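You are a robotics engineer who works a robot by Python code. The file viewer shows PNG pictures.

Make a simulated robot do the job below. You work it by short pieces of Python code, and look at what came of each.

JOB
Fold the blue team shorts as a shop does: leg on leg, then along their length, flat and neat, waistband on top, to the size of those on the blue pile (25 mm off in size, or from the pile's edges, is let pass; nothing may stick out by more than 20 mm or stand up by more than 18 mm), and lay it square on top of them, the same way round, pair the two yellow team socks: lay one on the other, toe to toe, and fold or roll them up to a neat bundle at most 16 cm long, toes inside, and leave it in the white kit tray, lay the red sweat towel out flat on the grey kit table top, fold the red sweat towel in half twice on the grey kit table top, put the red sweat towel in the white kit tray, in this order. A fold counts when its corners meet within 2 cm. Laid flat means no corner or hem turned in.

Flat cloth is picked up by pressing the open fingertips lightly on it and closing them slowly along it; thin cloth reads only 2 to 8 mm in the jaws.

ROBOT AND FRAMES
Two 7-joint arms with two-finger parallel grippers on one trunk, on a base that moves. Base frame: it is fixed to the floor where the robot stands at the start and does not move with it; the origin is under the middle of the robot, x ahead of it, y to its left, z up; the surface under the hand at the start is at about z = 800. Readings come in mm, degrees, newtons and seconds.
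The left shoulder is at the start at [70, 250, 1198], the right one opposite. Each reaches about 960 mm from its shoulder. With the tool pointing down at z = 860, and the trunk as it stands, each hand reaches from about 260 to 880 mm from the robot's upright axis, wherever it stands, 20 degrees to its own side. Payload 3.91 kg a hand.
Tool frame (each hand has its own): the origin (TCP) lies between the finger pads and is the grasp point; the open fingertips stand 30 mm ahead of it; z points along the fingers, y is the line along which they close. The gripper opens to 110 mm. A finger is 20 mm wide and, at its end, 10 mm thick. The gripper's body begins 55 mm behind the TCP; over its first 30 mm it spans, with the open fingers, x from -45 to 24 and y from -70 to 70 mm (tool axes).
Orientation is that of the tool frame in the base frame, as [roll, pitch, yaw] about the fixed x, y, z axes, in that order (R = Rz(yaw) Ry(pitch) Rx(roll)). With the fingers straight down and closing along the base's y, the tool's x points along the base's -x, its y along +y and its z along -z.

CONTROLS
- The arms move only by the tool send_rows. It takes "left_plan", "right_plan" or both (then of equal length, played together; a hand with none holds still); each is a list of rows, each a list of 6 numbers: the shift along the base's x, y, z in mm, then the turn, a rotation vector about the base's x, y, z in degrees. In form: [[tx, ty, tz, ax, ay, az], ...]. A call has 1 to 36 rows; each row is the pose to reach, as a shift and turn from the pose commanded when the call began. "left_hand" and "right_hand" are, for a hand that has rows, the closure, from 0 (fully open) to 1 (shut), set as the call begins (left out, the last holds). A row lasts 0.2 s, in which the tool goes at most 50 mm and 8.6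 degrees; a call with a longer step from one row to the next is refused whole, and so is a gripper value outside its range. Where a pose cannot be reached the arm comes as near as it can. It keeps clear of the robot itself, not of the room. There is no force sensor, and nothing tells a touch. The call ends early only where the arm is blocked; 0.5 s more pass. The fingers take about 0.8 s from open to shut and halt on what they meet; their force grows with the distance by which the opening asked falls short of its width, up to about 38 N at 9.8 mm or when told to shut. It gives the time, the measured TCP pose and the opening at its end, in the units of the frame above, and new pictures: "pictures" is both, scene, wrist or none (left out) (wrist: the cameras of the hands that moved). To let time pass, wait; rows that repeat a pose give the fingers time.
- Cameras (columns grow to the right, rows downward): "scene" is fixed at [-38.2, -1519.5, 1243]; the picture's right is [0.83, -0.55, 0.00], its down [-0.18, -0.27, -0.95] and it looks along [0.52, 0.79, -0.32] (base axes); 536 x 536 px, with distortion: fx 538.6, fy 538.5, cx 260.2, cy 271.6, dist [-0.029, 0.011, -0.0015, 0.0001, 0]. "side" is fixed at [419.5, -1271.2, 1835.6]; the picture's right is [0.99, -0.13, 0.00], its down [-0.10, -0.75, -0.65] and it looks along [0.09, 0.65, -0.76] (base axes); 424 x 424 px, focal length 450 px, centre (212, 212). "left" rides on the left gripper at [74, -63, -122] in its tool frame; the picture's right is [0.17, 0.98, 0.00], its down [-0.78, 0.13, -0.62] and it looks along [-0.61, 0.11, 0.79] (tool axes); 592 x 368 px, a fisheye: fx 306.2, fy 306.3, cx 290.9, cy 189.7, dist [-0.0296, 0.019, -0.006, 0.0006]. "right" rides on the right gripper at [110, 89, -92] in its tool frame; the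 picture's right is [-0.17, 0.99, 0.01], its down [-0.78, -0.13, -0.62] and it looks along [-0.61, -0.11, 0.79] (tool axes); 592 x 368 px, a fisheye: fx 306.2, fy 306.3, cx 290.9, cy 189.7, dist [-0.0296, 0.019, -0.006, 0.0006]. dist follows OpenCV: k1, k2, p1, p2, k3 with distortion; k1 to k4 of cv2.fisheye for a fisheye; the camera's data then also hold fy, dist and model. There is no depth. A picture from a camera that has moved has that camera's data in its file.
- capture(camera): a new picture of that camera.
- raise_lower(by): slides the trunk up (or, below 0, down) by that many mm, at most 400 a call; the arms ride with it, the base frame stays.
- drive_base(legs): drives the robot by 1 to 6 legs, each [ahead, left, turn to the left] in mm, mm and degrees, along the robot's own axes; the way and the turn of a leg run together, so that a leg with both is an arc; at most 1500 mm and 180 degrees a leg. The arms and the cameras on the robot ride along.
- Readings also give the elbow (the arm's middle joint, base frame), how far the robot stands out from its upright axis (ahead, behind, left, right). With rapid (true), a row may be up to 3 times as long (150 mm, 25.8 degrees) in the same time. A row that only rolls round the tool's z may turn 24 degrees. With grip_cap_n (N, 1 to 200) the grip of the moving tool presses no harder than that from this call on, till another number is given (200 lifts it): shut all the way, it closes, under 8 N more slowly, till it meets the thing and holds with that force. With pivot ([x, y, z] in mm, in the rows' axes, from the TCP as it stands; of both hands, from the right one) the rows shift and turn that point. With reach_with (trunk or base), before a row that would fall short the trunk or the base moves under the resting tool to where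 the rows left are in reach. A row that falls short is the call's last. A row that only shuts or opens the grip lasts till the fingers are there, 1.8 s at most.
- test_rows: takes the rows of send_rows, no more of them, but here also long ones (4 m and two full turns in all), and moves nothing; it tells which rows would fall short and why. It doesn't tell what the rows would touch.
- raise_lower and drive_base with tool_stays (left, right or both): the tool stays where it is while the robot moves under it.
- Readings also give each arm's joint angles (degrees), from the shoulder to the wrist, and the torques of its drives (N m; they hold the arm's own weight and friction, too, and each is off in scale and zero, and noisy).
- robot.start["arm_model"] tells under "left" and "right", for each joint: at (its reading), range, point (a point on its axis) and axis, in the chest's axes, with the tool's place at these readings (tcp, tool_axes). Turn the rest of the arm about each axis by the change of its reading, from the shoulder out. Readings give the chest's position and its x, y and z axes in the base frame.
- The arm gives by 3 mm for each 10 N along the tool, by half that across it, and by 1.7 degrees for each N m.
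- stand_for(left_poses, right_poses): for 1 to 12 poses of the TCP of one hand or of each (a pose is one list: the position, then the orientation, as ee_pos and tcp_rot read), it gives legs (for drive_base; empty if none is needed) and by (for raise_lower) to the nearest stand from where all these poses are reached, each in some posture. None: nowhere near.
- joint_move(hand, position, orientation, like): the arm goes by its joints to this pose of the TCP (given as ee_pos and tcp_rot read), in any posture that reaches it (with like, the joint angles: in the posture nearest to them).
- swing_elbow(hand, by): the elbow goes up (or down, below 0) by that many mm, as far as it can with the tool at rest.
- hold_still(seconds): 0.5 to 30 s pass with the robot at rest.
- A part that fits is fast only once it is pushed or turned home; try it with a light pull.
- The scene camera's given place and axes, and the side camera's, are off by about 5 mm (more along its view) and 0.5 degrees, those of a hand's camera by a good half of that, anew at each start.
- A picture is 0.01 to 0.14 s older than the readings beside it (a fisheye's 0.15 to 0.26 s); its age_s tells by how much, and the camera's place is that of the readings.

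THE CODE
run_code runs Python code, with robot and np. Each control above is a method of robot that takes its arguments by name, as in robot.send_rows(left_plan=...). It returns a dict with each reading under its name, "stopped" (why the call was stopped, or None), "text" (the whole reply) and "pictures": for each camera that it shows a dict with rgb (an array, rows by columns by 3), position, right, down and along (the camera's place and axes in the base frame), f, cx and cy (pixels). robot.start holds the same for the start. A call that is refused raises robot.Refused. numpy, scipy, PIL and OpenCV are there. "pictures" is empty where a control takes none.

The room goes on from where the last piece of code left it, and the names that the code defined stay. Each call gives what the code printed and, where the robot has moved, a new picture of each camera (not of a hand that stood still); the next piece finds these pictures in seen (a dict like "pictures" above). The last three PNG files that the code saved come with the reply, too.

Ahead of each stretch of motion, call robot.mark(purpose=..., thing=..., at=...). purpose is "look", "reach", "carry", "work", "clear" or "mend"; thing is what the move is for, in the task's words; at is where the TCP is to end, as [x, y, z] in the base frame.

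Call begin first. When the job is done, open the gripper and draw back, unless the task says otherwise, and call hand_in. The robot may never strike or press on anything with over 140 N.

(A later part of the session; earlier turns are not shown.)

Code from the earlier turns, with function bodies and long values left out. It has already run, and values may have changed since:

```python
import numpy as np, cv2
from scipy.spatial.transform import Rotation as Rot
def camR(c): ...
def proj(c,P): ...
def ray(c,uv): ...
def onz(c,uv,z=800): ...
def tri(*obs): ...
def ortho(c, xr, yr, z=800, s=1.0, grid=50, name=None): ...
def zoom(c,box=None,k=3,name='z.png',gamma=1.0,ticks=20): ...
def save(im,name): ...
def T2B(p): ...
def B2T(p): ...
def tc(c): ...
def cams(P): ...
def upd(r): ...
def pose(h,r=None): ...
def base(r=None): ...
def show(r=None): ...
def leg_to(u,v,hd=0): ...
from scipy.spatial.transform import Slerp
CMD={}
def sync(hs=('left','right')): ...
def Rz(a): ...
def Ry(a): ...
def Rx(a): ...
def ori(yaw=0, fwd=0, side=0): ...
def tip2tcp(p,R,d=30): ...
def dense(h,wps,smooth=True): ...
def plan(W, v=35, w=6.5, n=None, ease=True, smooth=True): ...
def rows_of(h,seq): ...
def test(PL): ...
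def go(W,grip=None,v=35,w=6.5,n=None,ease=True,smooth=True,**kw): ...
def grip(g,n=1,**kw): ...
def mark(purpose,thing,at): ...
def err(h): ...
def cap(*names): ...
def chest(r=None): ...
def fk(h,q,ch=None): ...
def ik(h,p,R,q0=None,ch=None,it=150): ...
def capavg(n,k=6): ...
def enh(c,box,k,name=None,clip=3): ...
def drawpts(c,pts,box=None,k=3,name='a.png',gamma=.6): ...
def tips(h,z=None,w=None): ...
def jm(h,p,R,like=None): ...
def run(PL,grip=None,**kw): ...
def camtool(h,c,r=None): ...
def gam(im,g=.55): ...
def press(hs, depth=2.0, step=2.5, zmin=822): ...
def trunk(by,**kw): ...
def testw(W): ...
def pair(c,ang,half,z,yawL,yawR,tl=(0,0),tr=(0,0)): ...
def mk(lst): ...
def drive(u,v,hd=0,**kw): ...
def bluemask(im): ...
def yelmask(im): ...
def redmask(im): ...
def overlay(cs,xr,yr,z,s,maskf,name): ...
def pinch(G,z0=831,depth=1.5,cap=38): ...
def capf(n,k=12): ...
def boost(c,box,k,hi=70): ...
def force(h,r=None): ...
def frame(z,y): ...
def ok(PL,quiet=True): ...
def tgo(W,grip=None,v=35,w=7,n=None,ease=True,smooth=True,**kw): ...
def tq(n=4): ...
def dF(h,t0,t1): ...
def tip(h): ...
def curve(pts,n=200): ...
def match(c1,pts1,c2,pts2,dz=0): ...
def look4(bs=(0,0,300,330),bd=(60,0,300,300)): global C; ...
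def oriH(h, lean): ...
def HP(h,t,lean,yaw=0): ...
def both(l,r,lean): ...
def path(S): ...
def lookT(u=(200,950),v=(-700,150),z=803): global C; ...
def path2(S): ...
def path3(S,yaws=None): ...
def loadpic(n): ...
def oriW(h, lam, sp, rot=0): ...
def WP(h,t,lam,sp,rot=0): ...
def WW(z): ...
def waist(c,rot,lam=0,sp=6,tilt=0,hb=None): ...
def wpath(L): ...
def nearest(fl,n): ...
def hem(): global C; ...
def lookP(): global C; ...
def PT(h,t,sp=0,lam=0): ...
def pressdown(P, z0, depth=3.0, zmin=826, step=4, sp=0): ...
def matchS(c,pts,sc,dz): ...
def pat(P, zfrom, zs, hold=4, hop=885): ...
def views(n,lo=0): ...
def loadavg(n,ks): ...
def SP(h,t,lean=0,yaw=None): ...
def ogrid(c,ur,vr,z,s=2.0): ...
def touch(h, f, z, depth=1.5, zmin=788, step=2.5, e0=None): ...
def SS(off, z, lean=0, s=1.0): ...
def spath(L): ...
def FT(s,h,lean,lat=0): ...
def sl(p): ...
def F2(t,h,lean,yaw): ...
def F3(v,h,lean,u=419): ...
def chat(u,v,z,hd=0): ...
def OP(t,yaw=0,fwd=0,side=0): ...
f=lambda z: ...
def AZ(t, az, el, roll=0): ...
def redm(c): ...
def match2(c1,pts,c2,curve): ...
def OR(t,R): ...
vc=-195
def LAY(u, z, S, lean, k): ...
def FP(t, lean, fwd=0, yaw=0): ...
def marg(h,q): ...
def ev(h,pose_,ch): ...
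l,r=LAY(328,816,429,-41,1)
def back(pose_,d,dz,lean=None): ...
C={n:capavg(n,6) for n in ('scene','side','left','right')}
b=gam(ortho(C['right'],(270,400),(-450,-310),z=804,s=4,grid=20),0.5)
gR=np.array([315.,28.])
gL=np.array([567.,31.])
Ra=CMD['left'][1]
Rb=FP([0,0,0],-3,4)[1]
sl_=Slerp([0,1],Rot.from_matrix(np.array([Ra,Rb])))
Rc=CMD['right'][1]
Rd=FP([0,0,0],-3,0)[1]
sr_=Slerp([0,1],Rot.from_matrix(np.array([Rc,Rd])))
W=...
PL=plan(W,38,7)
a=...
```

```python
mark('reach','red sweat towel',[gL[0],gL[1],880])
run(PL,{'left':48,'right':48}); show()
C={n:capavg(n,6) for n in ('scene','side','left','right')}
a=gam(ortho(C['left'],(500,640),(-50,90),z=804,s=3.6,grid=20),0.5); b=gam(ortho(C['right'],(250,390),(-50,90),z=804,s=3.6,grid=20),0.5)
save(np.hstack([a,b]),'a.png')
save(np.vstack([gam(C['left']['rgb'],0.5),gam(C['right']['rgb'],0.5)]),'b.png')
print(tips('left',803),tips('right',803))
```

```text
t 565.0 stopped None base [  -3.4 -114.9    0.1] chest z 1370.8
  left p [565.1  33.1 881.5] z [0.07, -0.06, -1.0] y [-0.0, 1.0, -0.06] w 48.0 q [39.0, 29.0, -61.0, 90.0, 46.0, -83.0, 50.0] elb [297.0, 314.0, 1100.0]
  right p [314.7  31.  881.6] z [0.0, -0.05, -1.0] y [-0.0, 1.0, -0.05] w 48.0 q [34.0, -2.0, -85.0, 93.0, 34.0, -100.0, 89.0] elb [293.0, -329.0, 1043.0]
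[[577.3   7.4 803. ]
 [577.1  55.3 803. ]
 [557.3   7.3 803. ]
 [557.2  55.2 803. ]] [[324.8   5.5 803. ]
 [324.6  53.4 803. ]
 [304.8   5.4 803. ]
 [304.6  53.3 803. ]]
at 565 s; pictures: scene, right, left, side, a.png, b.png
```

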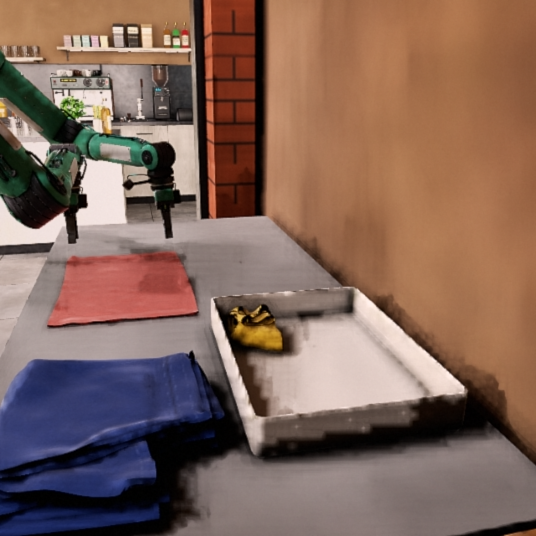

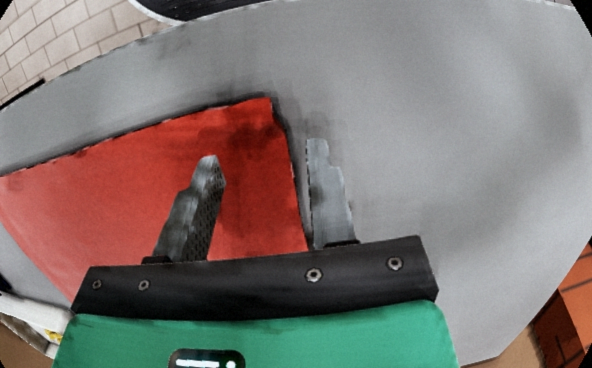

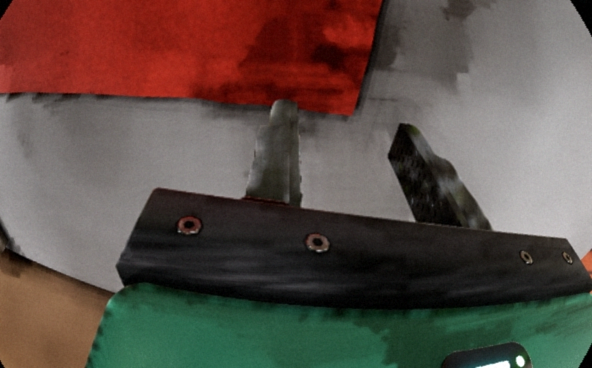

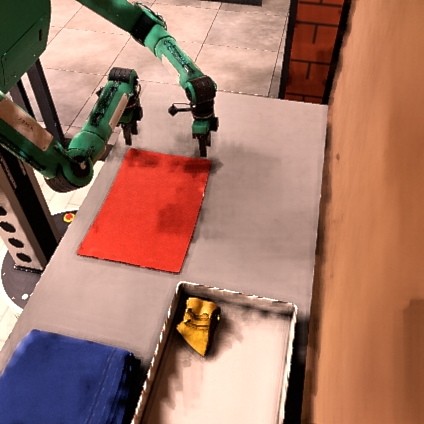

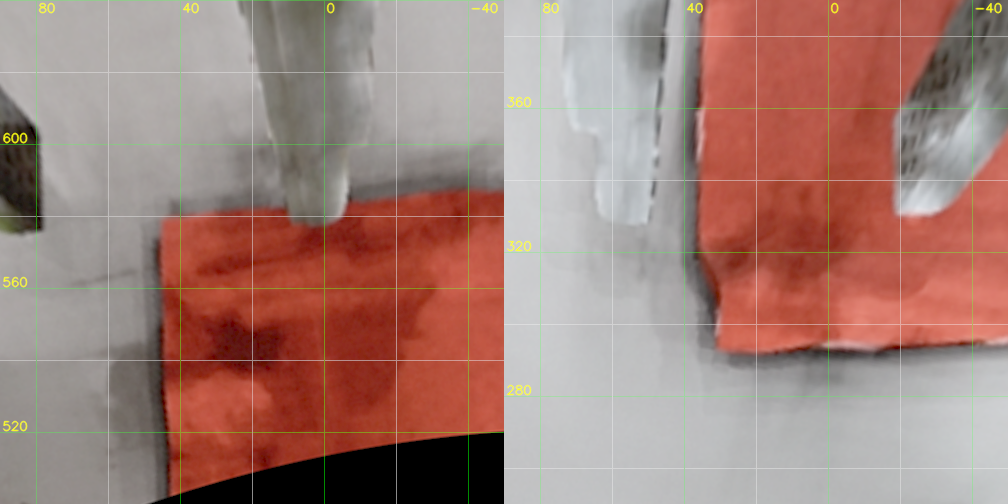

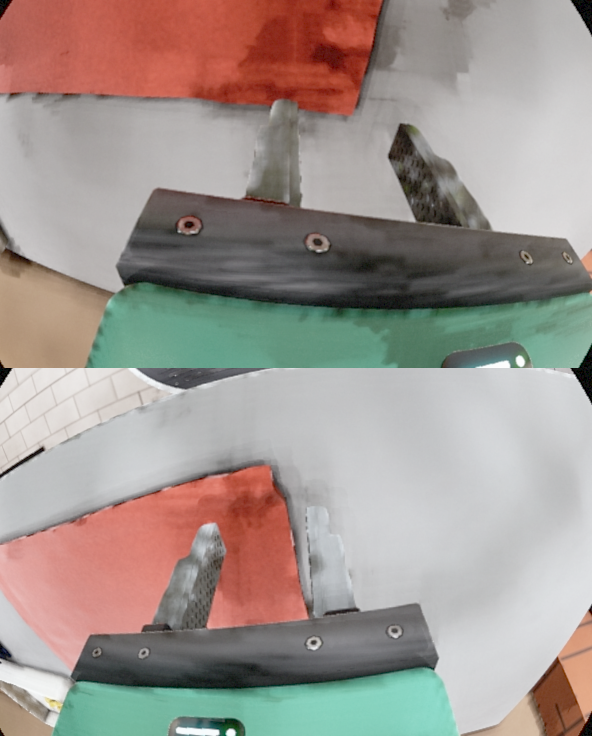

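```python
gR=np.array([308.,24.]); gL=np.array([565.,35.])
fL=lambda z: FP([gL[0],gL[1],z],-3.5,3); fR=lambda z: FP([gR[0],gR[1],z],-3.5,0)
def touch2(F,z,depth=1.5,step=2,zmin=791,e0=None):
    z=dict(z); e0=e0 or {h:0 for h in F}; done={h:False for h in F}
    for k in range(8):
        run({h:[F[h](z[h])] for h in F if not done[h]})
        g={h:err(h)[2]-e0[h] for h in F}
        for h in F:
            if g[h]>=depth or z[h]<=zmin: done[h]=True
            elif not done[h]: z[h]-=step
        if all(done.values()): break
    print(z,{h:round(g[h],1) for h in g}); return z
mark('reach','red sweat towel',[gL[0],gL[1],830])
tgo({'left':[fL(807)],'right':[fR(806)]},v=16); e0={h:err(h)[2] for h in ('left','right')}; print(e0)
zz=touch2({'left':fL,'right':fR},{'left':800,'right':798.5},1.5,e0=e0)
for w in (37,25,14): grip({'left':w,'right':w},1,grip_cap_n=25)
grip({'left':0,'right':0},2)
show(); print(err('left'),err('right'))
C={n:capavg(n,4) for n in ('scene','side','left','right')}
save(np.vstack([gam(C['left']['rgb'],0.5),gam(C['right']['rgb'],0.5)]),'b.png')
save(gam(ortho(C['side'],(240,720),(-500,110),z=804,s=1.6,grid=50),0.6),'a.png')
save(np.hstack([zoom(C['left'],(260,70,380,200),4,None,0.5),zoom(C['right'],(200,90,320,220),4,None,0.5)]),'c.png')
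```

```text
{'left': np.float64(1.6969933188886444), 'right': np.float64(1.1559560473440342)}
{'left': 796, 'right': 796.5} {'left': np.float64(2.6), 'right': np.float64(1.9)}
t 572.3 stopped None base [  -3.4 -114.9    0.1] chest z 1371.0
  left p [564.1  36.1 830.9] z [0.05, -0.07, -1.0] y [0.0, 1.0, -0.07] w 4.7 q [37.0, 28.0, -62.0, 83.0, 46.0, -77.0, 46.0] elb [289.0, 302.0, 1086.0]
  right p [307.3  27.3 830.8] z [-0.0, -0.07, -1.0] y [-0.0, 1.0, -0.07] w 4.3 q [31.0, -2.0, -87.0, 87.0, 31.0, -95.0, 87.0] elb [277.0, -330.0, 1032.0]
[ 0.7 -0.8  5. ] [-0.7  1.5  4.4]
at 572 s; pictures: scene, right, left, side, b.png, a.png, c.png
```

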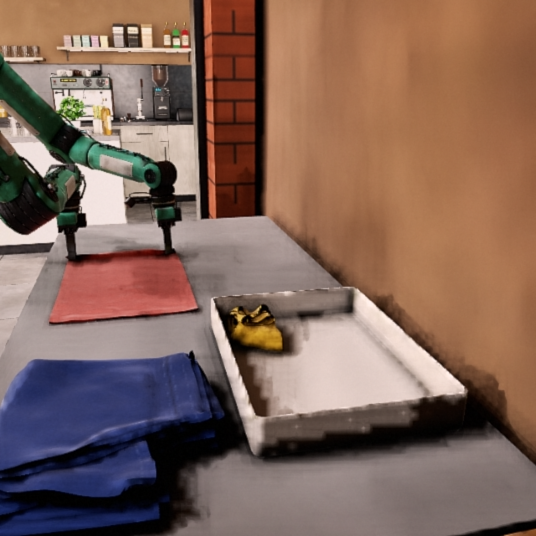

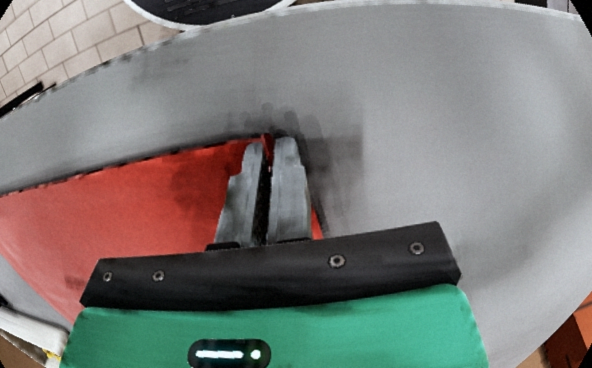

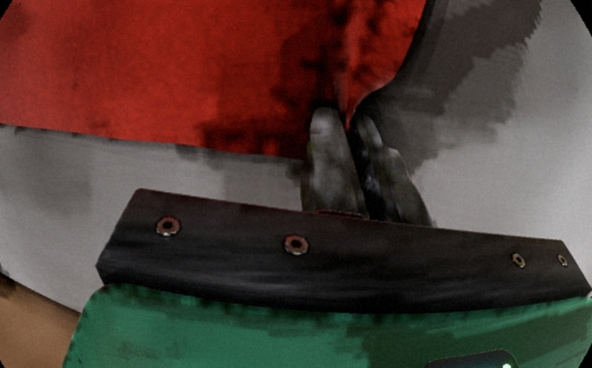

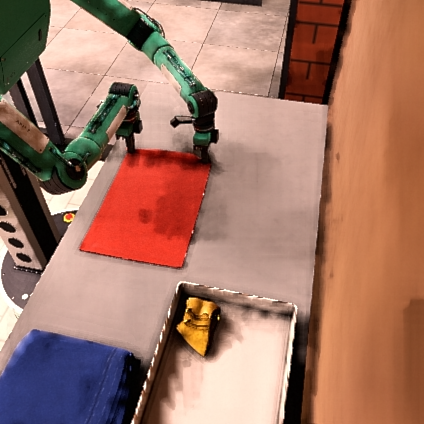

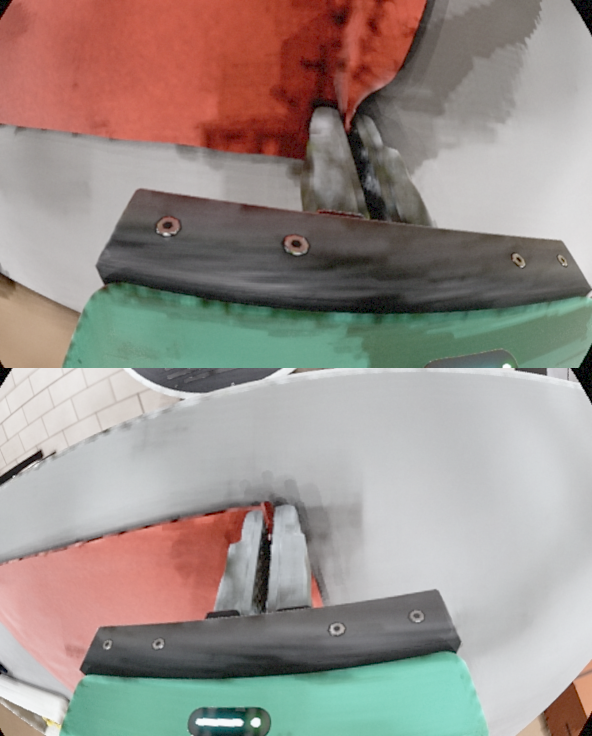

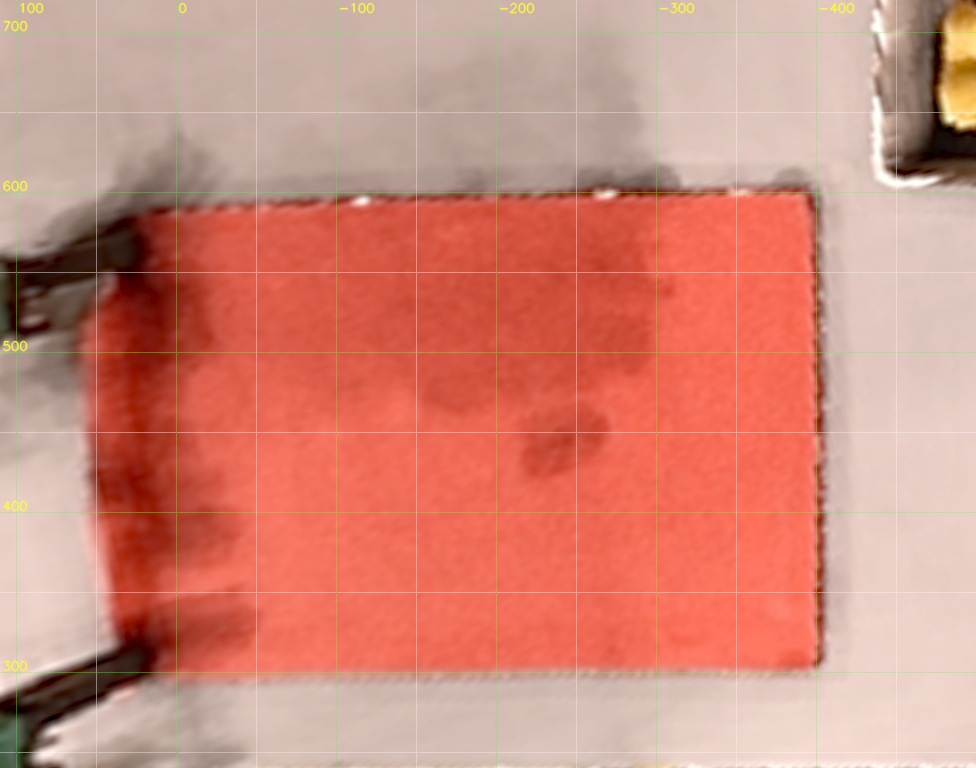

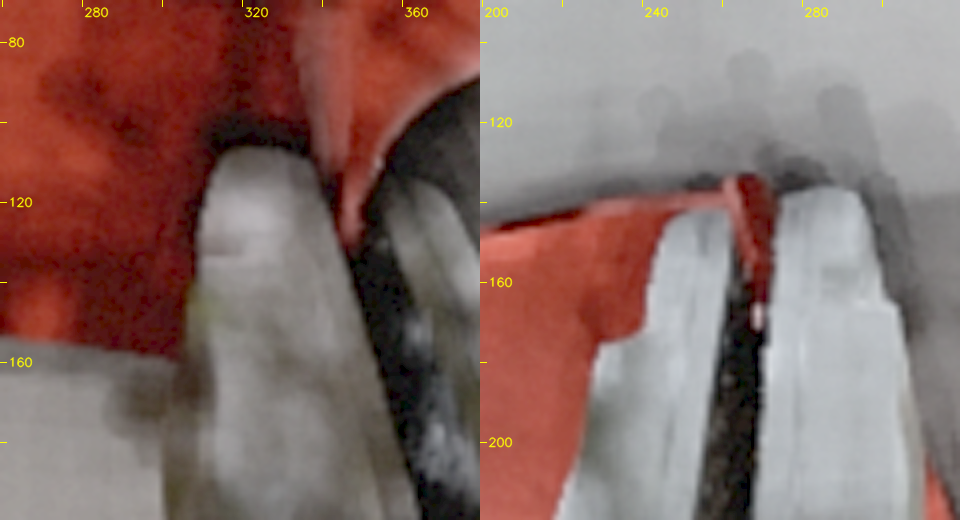

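```python
L0=np.array([565.,35.]); R0_=np.array([308.,24.]); L1e=np.array([576.,-371.]); R1e=np.array([316.,-382.])
def G1(t,h,lean,fl=5,fr=0):
    l=L0+(L1e-L0)*t; r=R0_+(R1e-R0_)*t
    return FP([l[0],l[1],800+h],lean,fl),FP([r[0],r[1],800+h],lean,fr)
def mkW(S,G):
    W={'left':[],'right':[]}
    for s in S:
        l,r=G(*s); W['left'].append(l); W['right'].append(r)
    return W
S=[(0.012,18,-2,3,0),(0.14,78,3,4,-2),(0.31,146,8,5,-4),(0.48,196,12,6,-5)]
W=mkW(S,G1); PL=plan(W,28,6); print(len(PL['left']),ok(PL))
for h in W:
    q,e,a,pts=ik(h,*W[h][-1]); print(h,q.round(),round(e,1))
    for bv in (-300,-350,-380):
        q2,e,a,pts=ik(h,*W[h][-1],q0=q,ch=chat(-3,bv,1371)); print('  apex',bv,q2.round(),round(e,1))
        q3,e,a,pts=ik(h,*G1(1,22,36,10,0)[h=='right'],q0=q2,ch=chat(-3,bv,1371)); print('  end ',bv,q3.round(),round(e,1))
```

```text
12 True
left [  81.    3. -103.   81.   75.  -86.   80.] 0.0
  apex -300 [  81.   29. -102.   98.   70.  -85.   73.] 0.0
  end  -300 [ 52. -22. -92.  30.  34. -94.  60.] 0.0
  apex -350 [  80.   35. -101.  101.   68.  -84.   69.] 0.0
  end  -350 [ 56. -12. -99.  46.  42. -96.  66.] 0.0
  apex -380 [  79.   39. -100.  102.   67.  -84.   66.] 0.0
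  end  -380 [  58.   -7. -103.   52.   45.  -96.   68.] 0.0
right [ 61.  37. -92. 133.  63. -79.  96.] 0.0
  apex -300 [ 66.   7. -96. 114.  66. -79. 107.] 0.0
  end  -300 [ 31.  49. -86. 114.  52. -37.  64.] 0.0
  apex -350 [ 66.  -1. -96. 107.  67. -79. 107.] 0.0
  end  -350 [ 31.  42. -86. 113.  47. -41.  70.] 0.0
  apex -380 [ 65.  -5. -95. 102.  67. -79. 107.] 0.0
  end  -380 [ 31.  38. -86. 112.  44. -43.  73.] 0.0
at 572 s; pictures: scene, side
```

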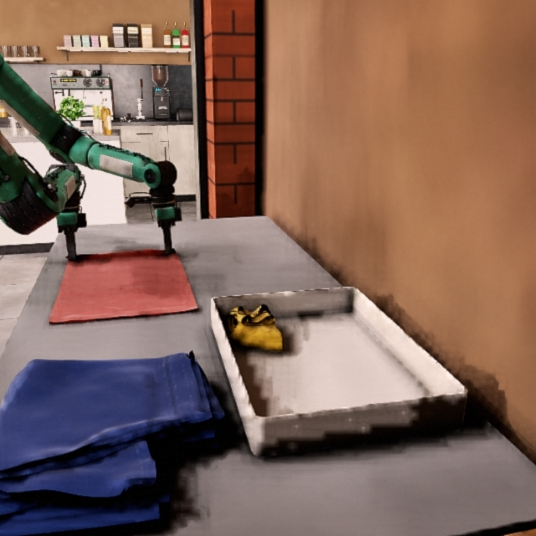

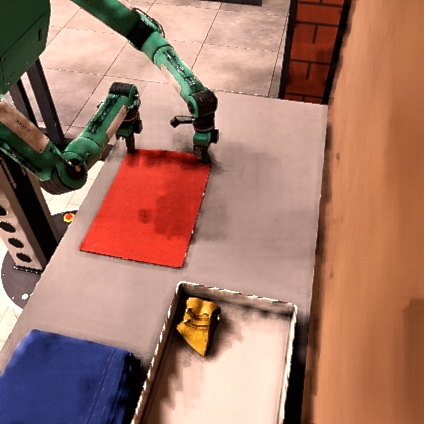

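```python
mark('work','red sweat towel',[570,-165,1025])
run(PL); show()
r=drive(-8,-360,0,tool_stays='both'); show(); print(err('left'),err('right'))
C={n:capavg(n,4) for n in ('scene','side','left','right')}
zoom(C['scene'],(20,120,240,340),4.4,'a.png',0.5)
save(np.vstack([gam(C['left']['rgb'],0.5),gam(C['right']['rgb'],0.5)]),'b.png')
save(gam(ortho(C['side'],(240,720),(-500,110),z=804,s=1.6,grid=50),0.6),'c.png')
```

```text
t 575.9 stopped None base [  -3.4 -114.9    0.1] chest z 1370.2
  left p [ 567.  -165.4 1027.1] z [0.1, 0.2, -0.97] y [0.0, 0.98, 0.2] w 4.7 q [59.0, 4.0, -74.0, 83.0, 48.0, -107.0, 69.0] elb [414.0, 141.0, 1172.0]
  right p [ 314.2 -176.4 1026.5] z [-0.09, 0.21, -0.97] y [-0.0, 0.98, 0.21] w 4.3 q [34.0, 31.0, -65.0, 134.0, 55.0, -101.0, 85.0] elb [273.0, -559.0, 1086.0]
t 581.4 stopped None base [ -11.6 -356.4    0.2] chest z 1370.6
  left p [ 567.6 -159.3 1026.9] z [0.1, 0.2, -0.97] y [0.0, 0.98, 0.2] w 4.7 q [56.0, 36.0, -68.0, 102.0, 52.0, -102.0, 57.0] elb [344.0, 111.0, 1188.0]
  right p [ 314.2 -169.3 1026.1] z [-0.09, 0.21, -0.97] y [-0.0, 0.98, 0.21] w 4.3 q [40.0, -5.0, -75.0, 105.0, 46.0, -103.0, 92.0] elb [322.0, -553.0, 1070.0]
[0.5 6.8 1.7] [-0.3  7.8  0.9]
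at 582 s; pictures: scene, right, left, side, a.png, b.png, c.png
```

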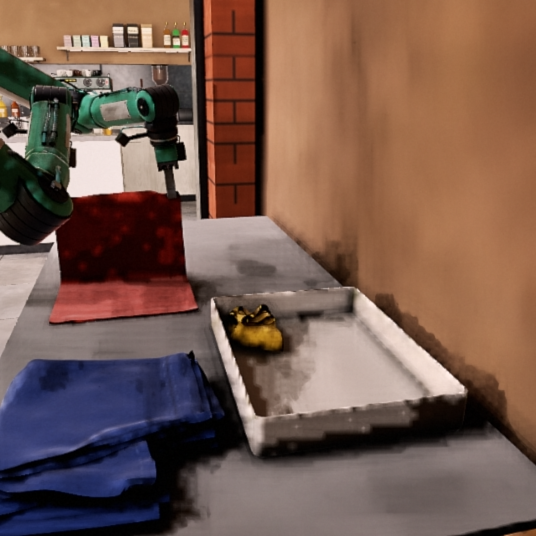

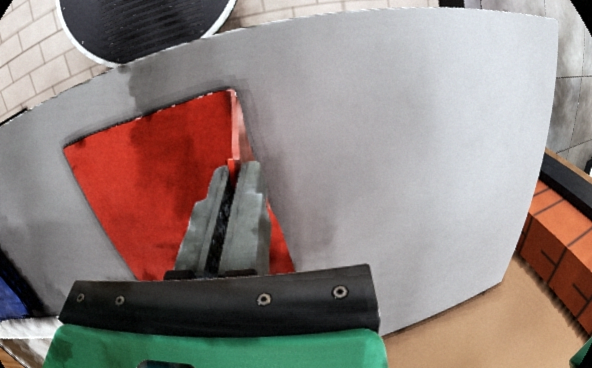

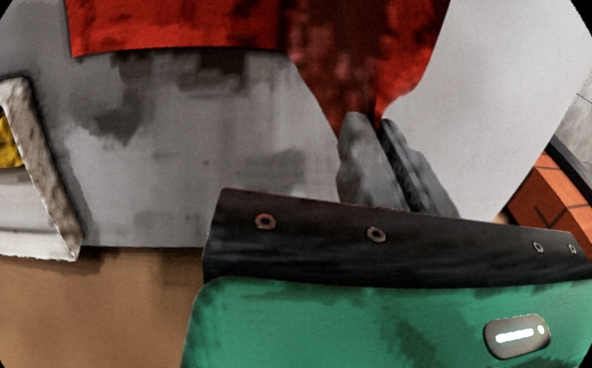

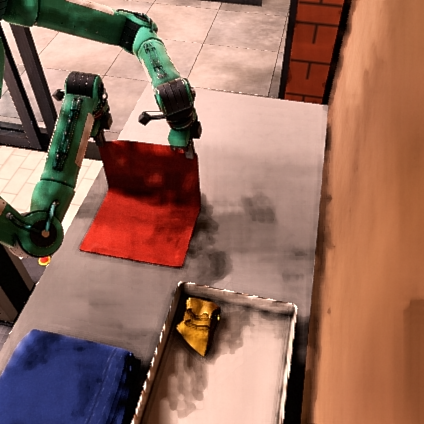

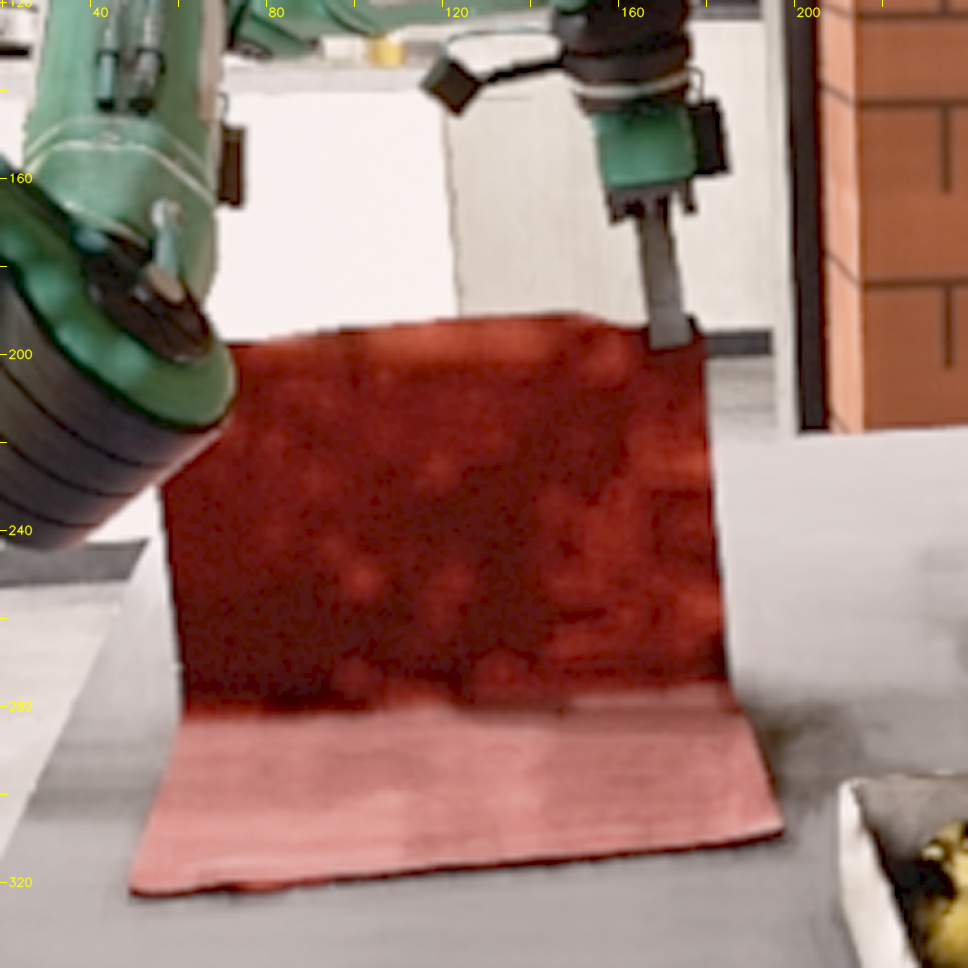

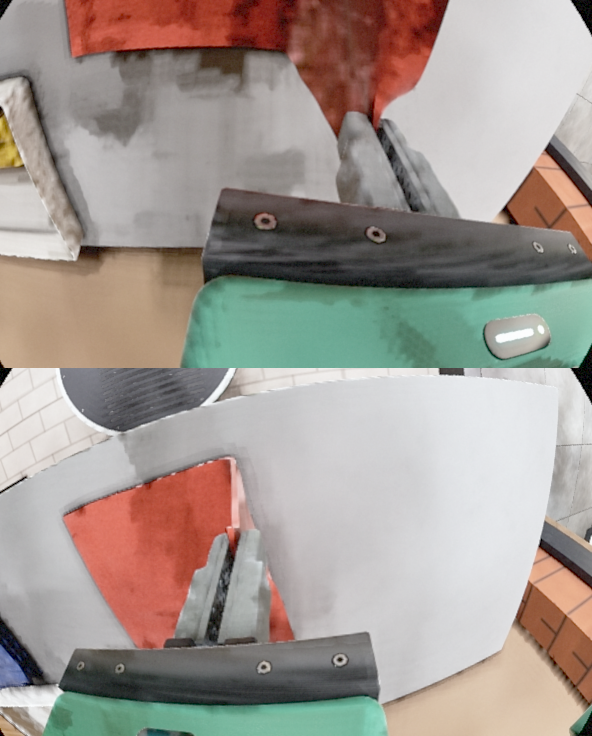

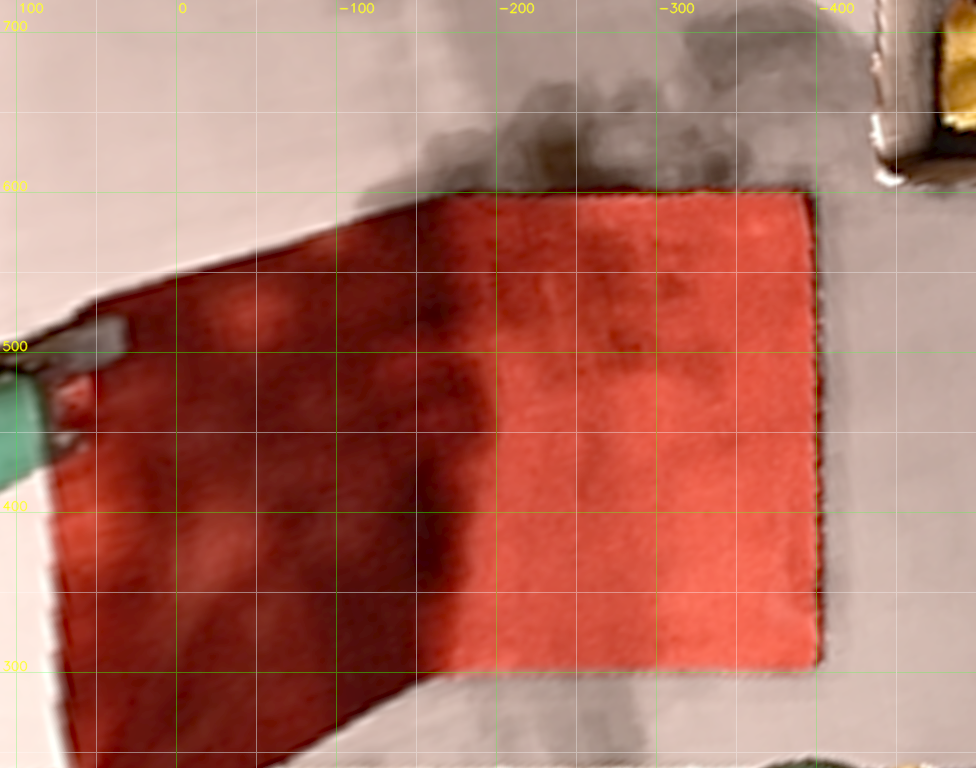

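```python
sync()
cL=np.ravel(onz(C['left'],(73.5,56),804)); cR=np.ravel(onz(C['right'],(64,148),804)); print(cL,cR)
L1e=np.array([578.,-371.]); R1e=np.array([317.,-381.])
S=[(0.64,168,20,7,-3),(0.81,104,28,9,-1),(0.93,52,34,10,0),(0.985,27,37,10,0)]
W=mkW(S,G1); PL=plan(W,24,6); print(len(PL['left']),ok(PL))
p,R=W['left'][-1]
print([ (p+R@np.array([x,y,z])).round() for x in (-45,) for y in (-70,) for z in (-55,-85)])
mark('work','red sweat towel',[574,-383,851])
run(PL); show()
C={n:capavg(n,4) for n in ('scene','side','left','right')}
zoom(C['scene'],(20,220,240,340),4.4,'a.png',0.5)
save(np.vstack([gam(C['left']['rgb'],0.5),gam(C['right']['rgb'],0.5)]),'b.png')
a=gam(ortho(C['left'],(510,650),(-440,-300),z=804,s=3.6,grid=20),0.5); b=gam(ortho(C['right'],(250,390),(-440,-300),z=804,s=3.6,grid=20),0.5)
save(np.hstack([a,b]),'c.png')
```

```text
[ 597.  -392.6  804. ] [ 301.3 -399.8  804. ]
14 True
[array([ 607., -476.,  858.]), array([ 602., -494.,  882.])]
t 585.5 stopped None base [ -11.6 -356.4    0.2] chest z 1370.8
  left p [ 573.  -385.3  850.8] z [0.17, 0.59, -0.79] y [-0.0, 0.8, 0.6] w 4.7 q [52.0, -9.0, -90.0, 50.0, 31.0, -101.0, 63.0] elb [371.0, -190.0, 1129.0]
  right p [ 316.8 -394.9  851.6] z [0.0, 0.6, -0.8] y [0.0, 0.8, 0.6] w 4.3 q [19.0, 39.0, -71.0, 114.0, 46.0, -49.0, 62.0] elb [174.0, -845.0, 1068.0]
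at 586 s; pictures: scene, right, left, side, a.png, b.png, c.png
```

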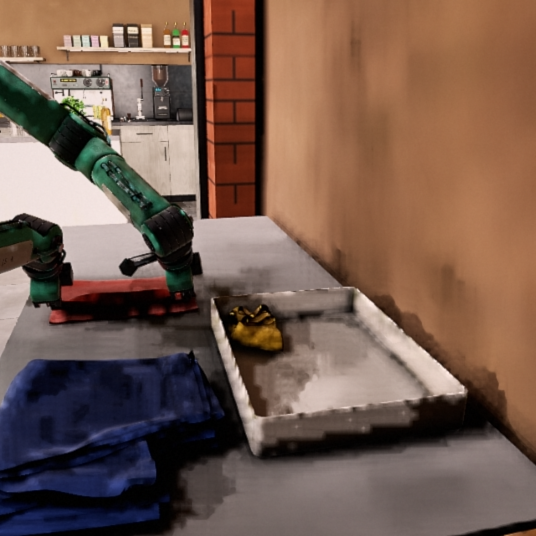

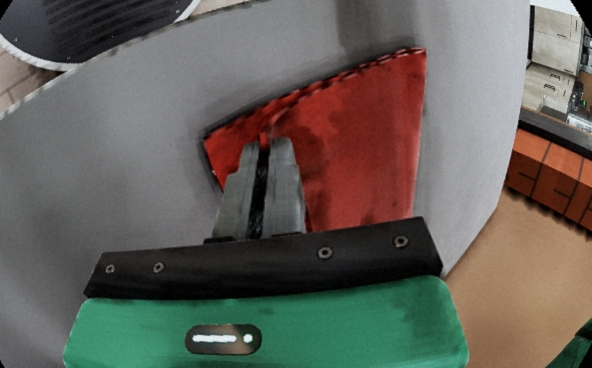

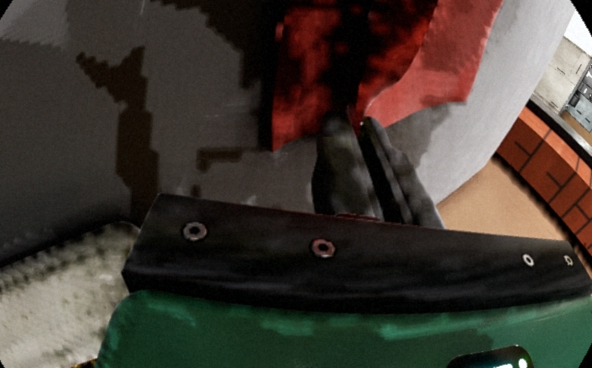

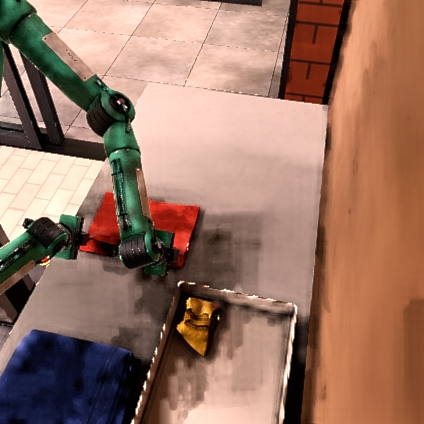

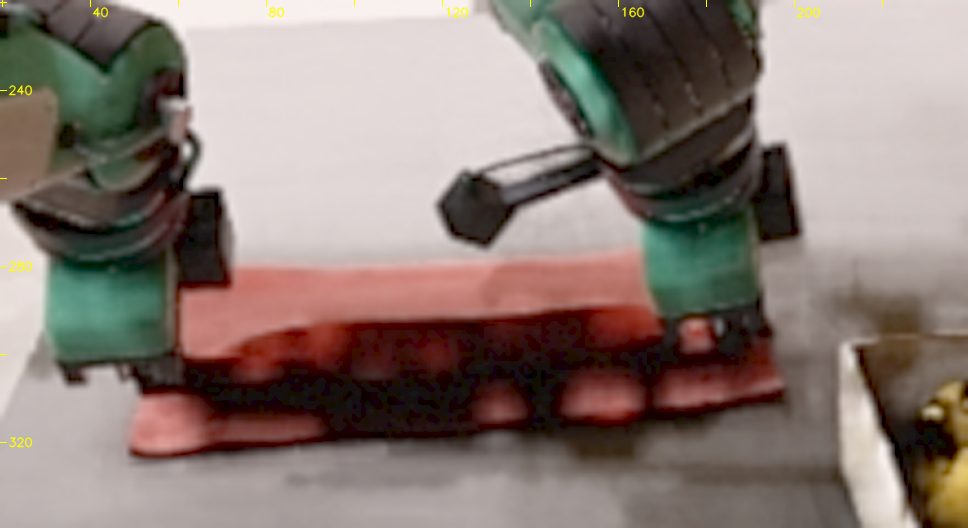

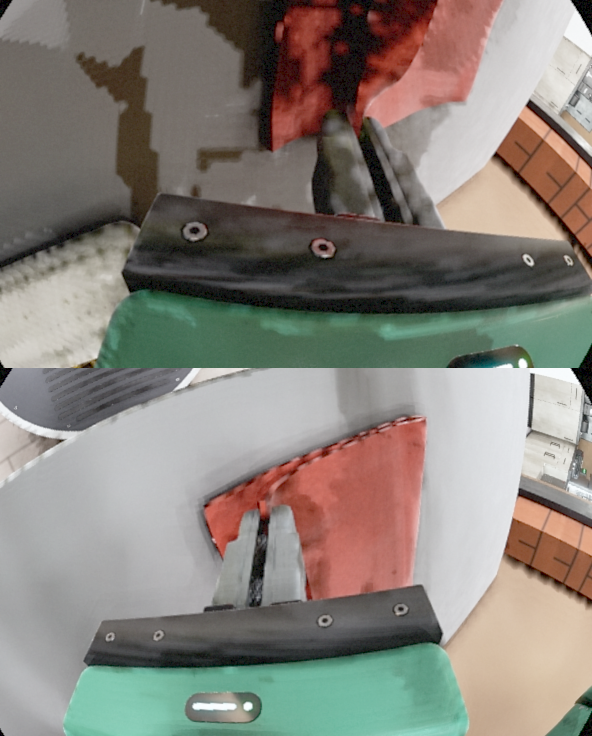

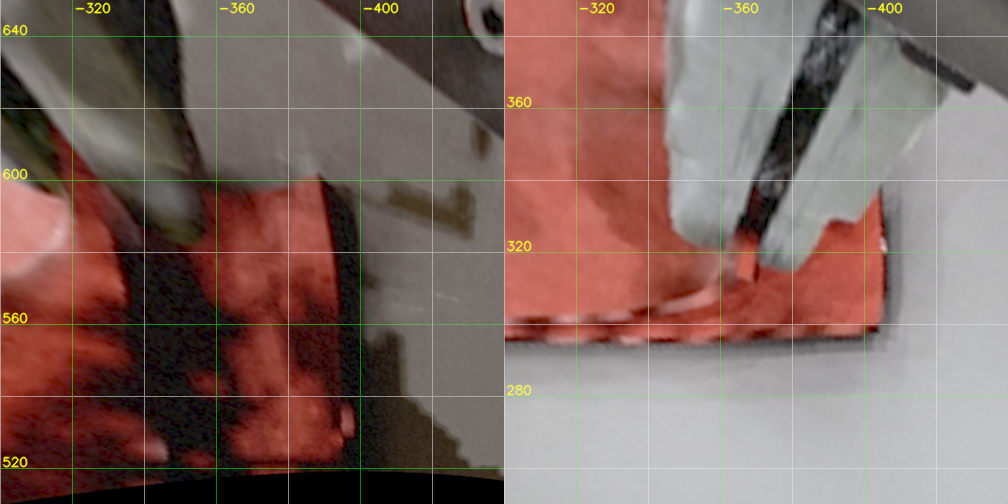

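```python
C={n:capavg(n,12) for n in ('scene','side','left','right')}
zoom(C['left'],(300,20,470,170),6,'a.png',0.42)
zoom(C['right'],(215,95,315,195),9,'b.png',0.55)
zoom(C['side'],(70,185,210,280),7,'c.png',0.5)
```

```text
at 586 s; pictures: a.png, b.png, c.png
```

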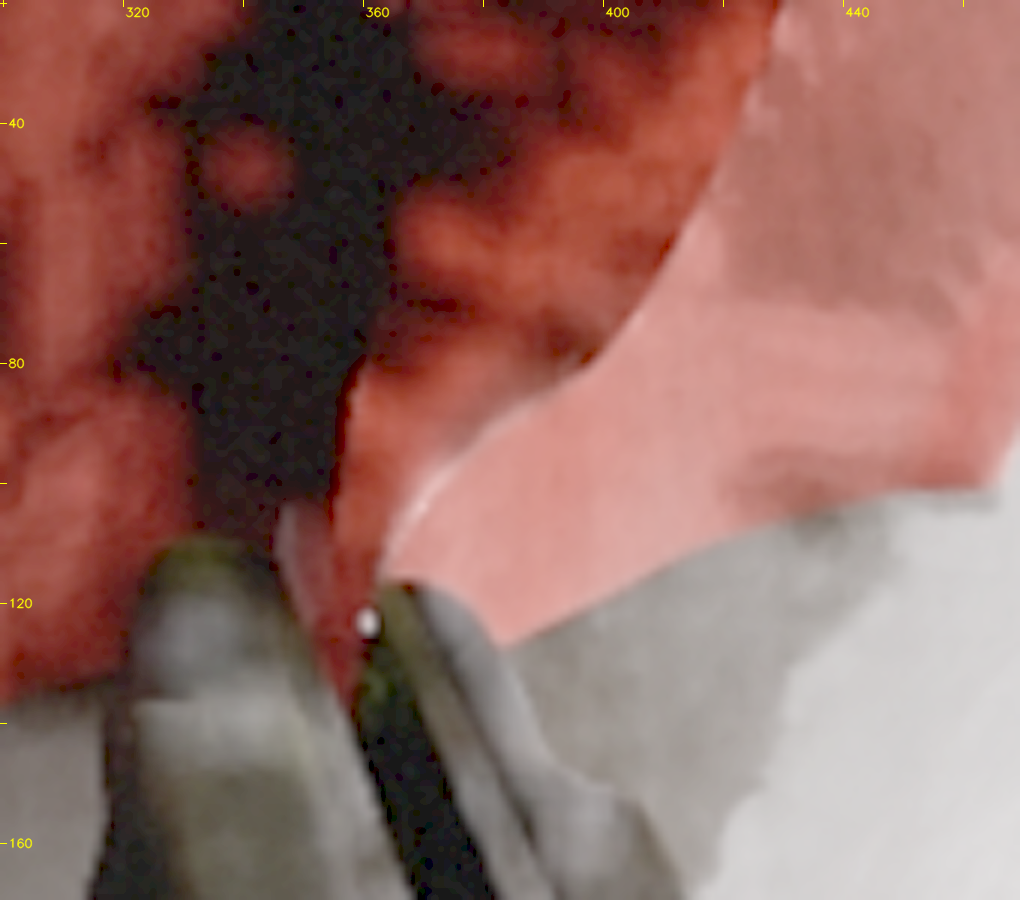

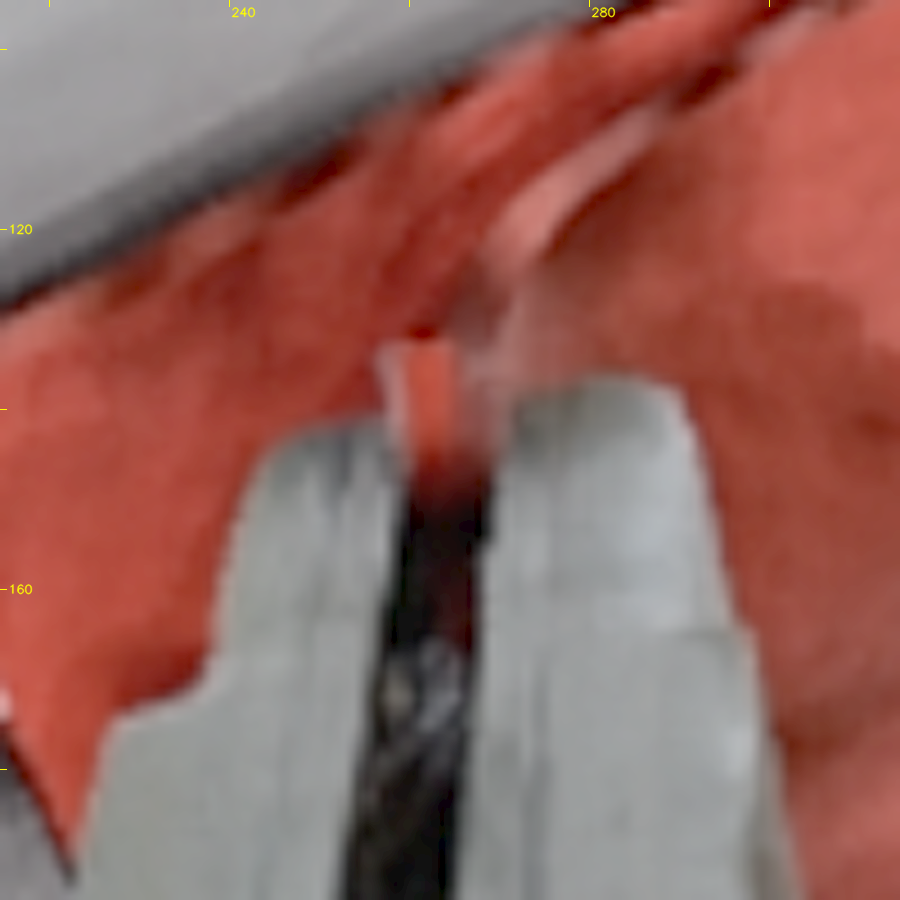

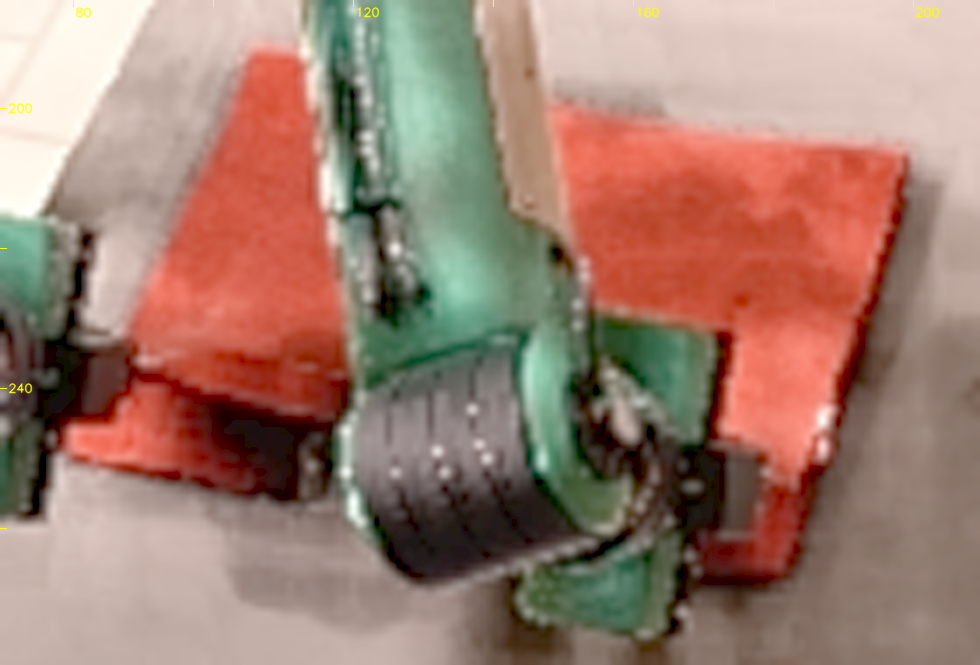

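```python
mark('work','red sweat towel',[574,-383,846])
l=FP([579,-365,822],38,10); r=FP([317,-376,822],38,0)
tgo({'left':[l],'right':[r]},v=10)
mark('clear','red sweat towel',[560,-420,900])
grip({'left':20,'right':20},2)
W={'left':[FP([577,-383,832],38,11),FP([568,-402,872],30,11)],'right':[FP([317,-395,830],38,0),FP([317,-414,870],30,0)]}
tgo(W,v=16); show()
C={n:capavg(n,6) for n in ('scene','side','left','right')}
zoom(C['scene'],(20,240,240,340),4.4,'a.png',0.5)
save(np.vstack([gam(C['left']['rgb'],0.5),gam(C['right']['rgb'],0.5)]),'b.png')
a=gam(ortho(C['left'],(510,650),(-440,-300),z=806,s=3.6,grid=20),0.45); b=gam(ortho(C['right'],(250,390),(-440,-300),z=806,s=3.6,grid=20),0.5)
save(np.hstack([a,b]),'c.png')
```

```text
t 594.4 stopped None base [ -11.6 -356.4    0.2] chest z 1370.2
  left p [ 562.  -418.1  897.1] z [0.19, 0.49, -0.85] y [0.0, 0.86, 0.5] w 19.5 q [54.0, -7.0, -86.0, 60.0, 34.0, -104.0, 66.0] elb [382.0, -176.0, 1139.0]
  right p [ 316.8 -431.5  896.6] z [-0.0, 0.5, -0.86] y [0.0, 0.86, 0.5] w 20.3 q [22.0, 44.0, -71.0, 123.0, 46.0, -59.0, 68.0] elb [185.0, -872.0, 1095.0]
at 594 s; pictures: scene, right, left, side, a.png, b.png, c.png
```

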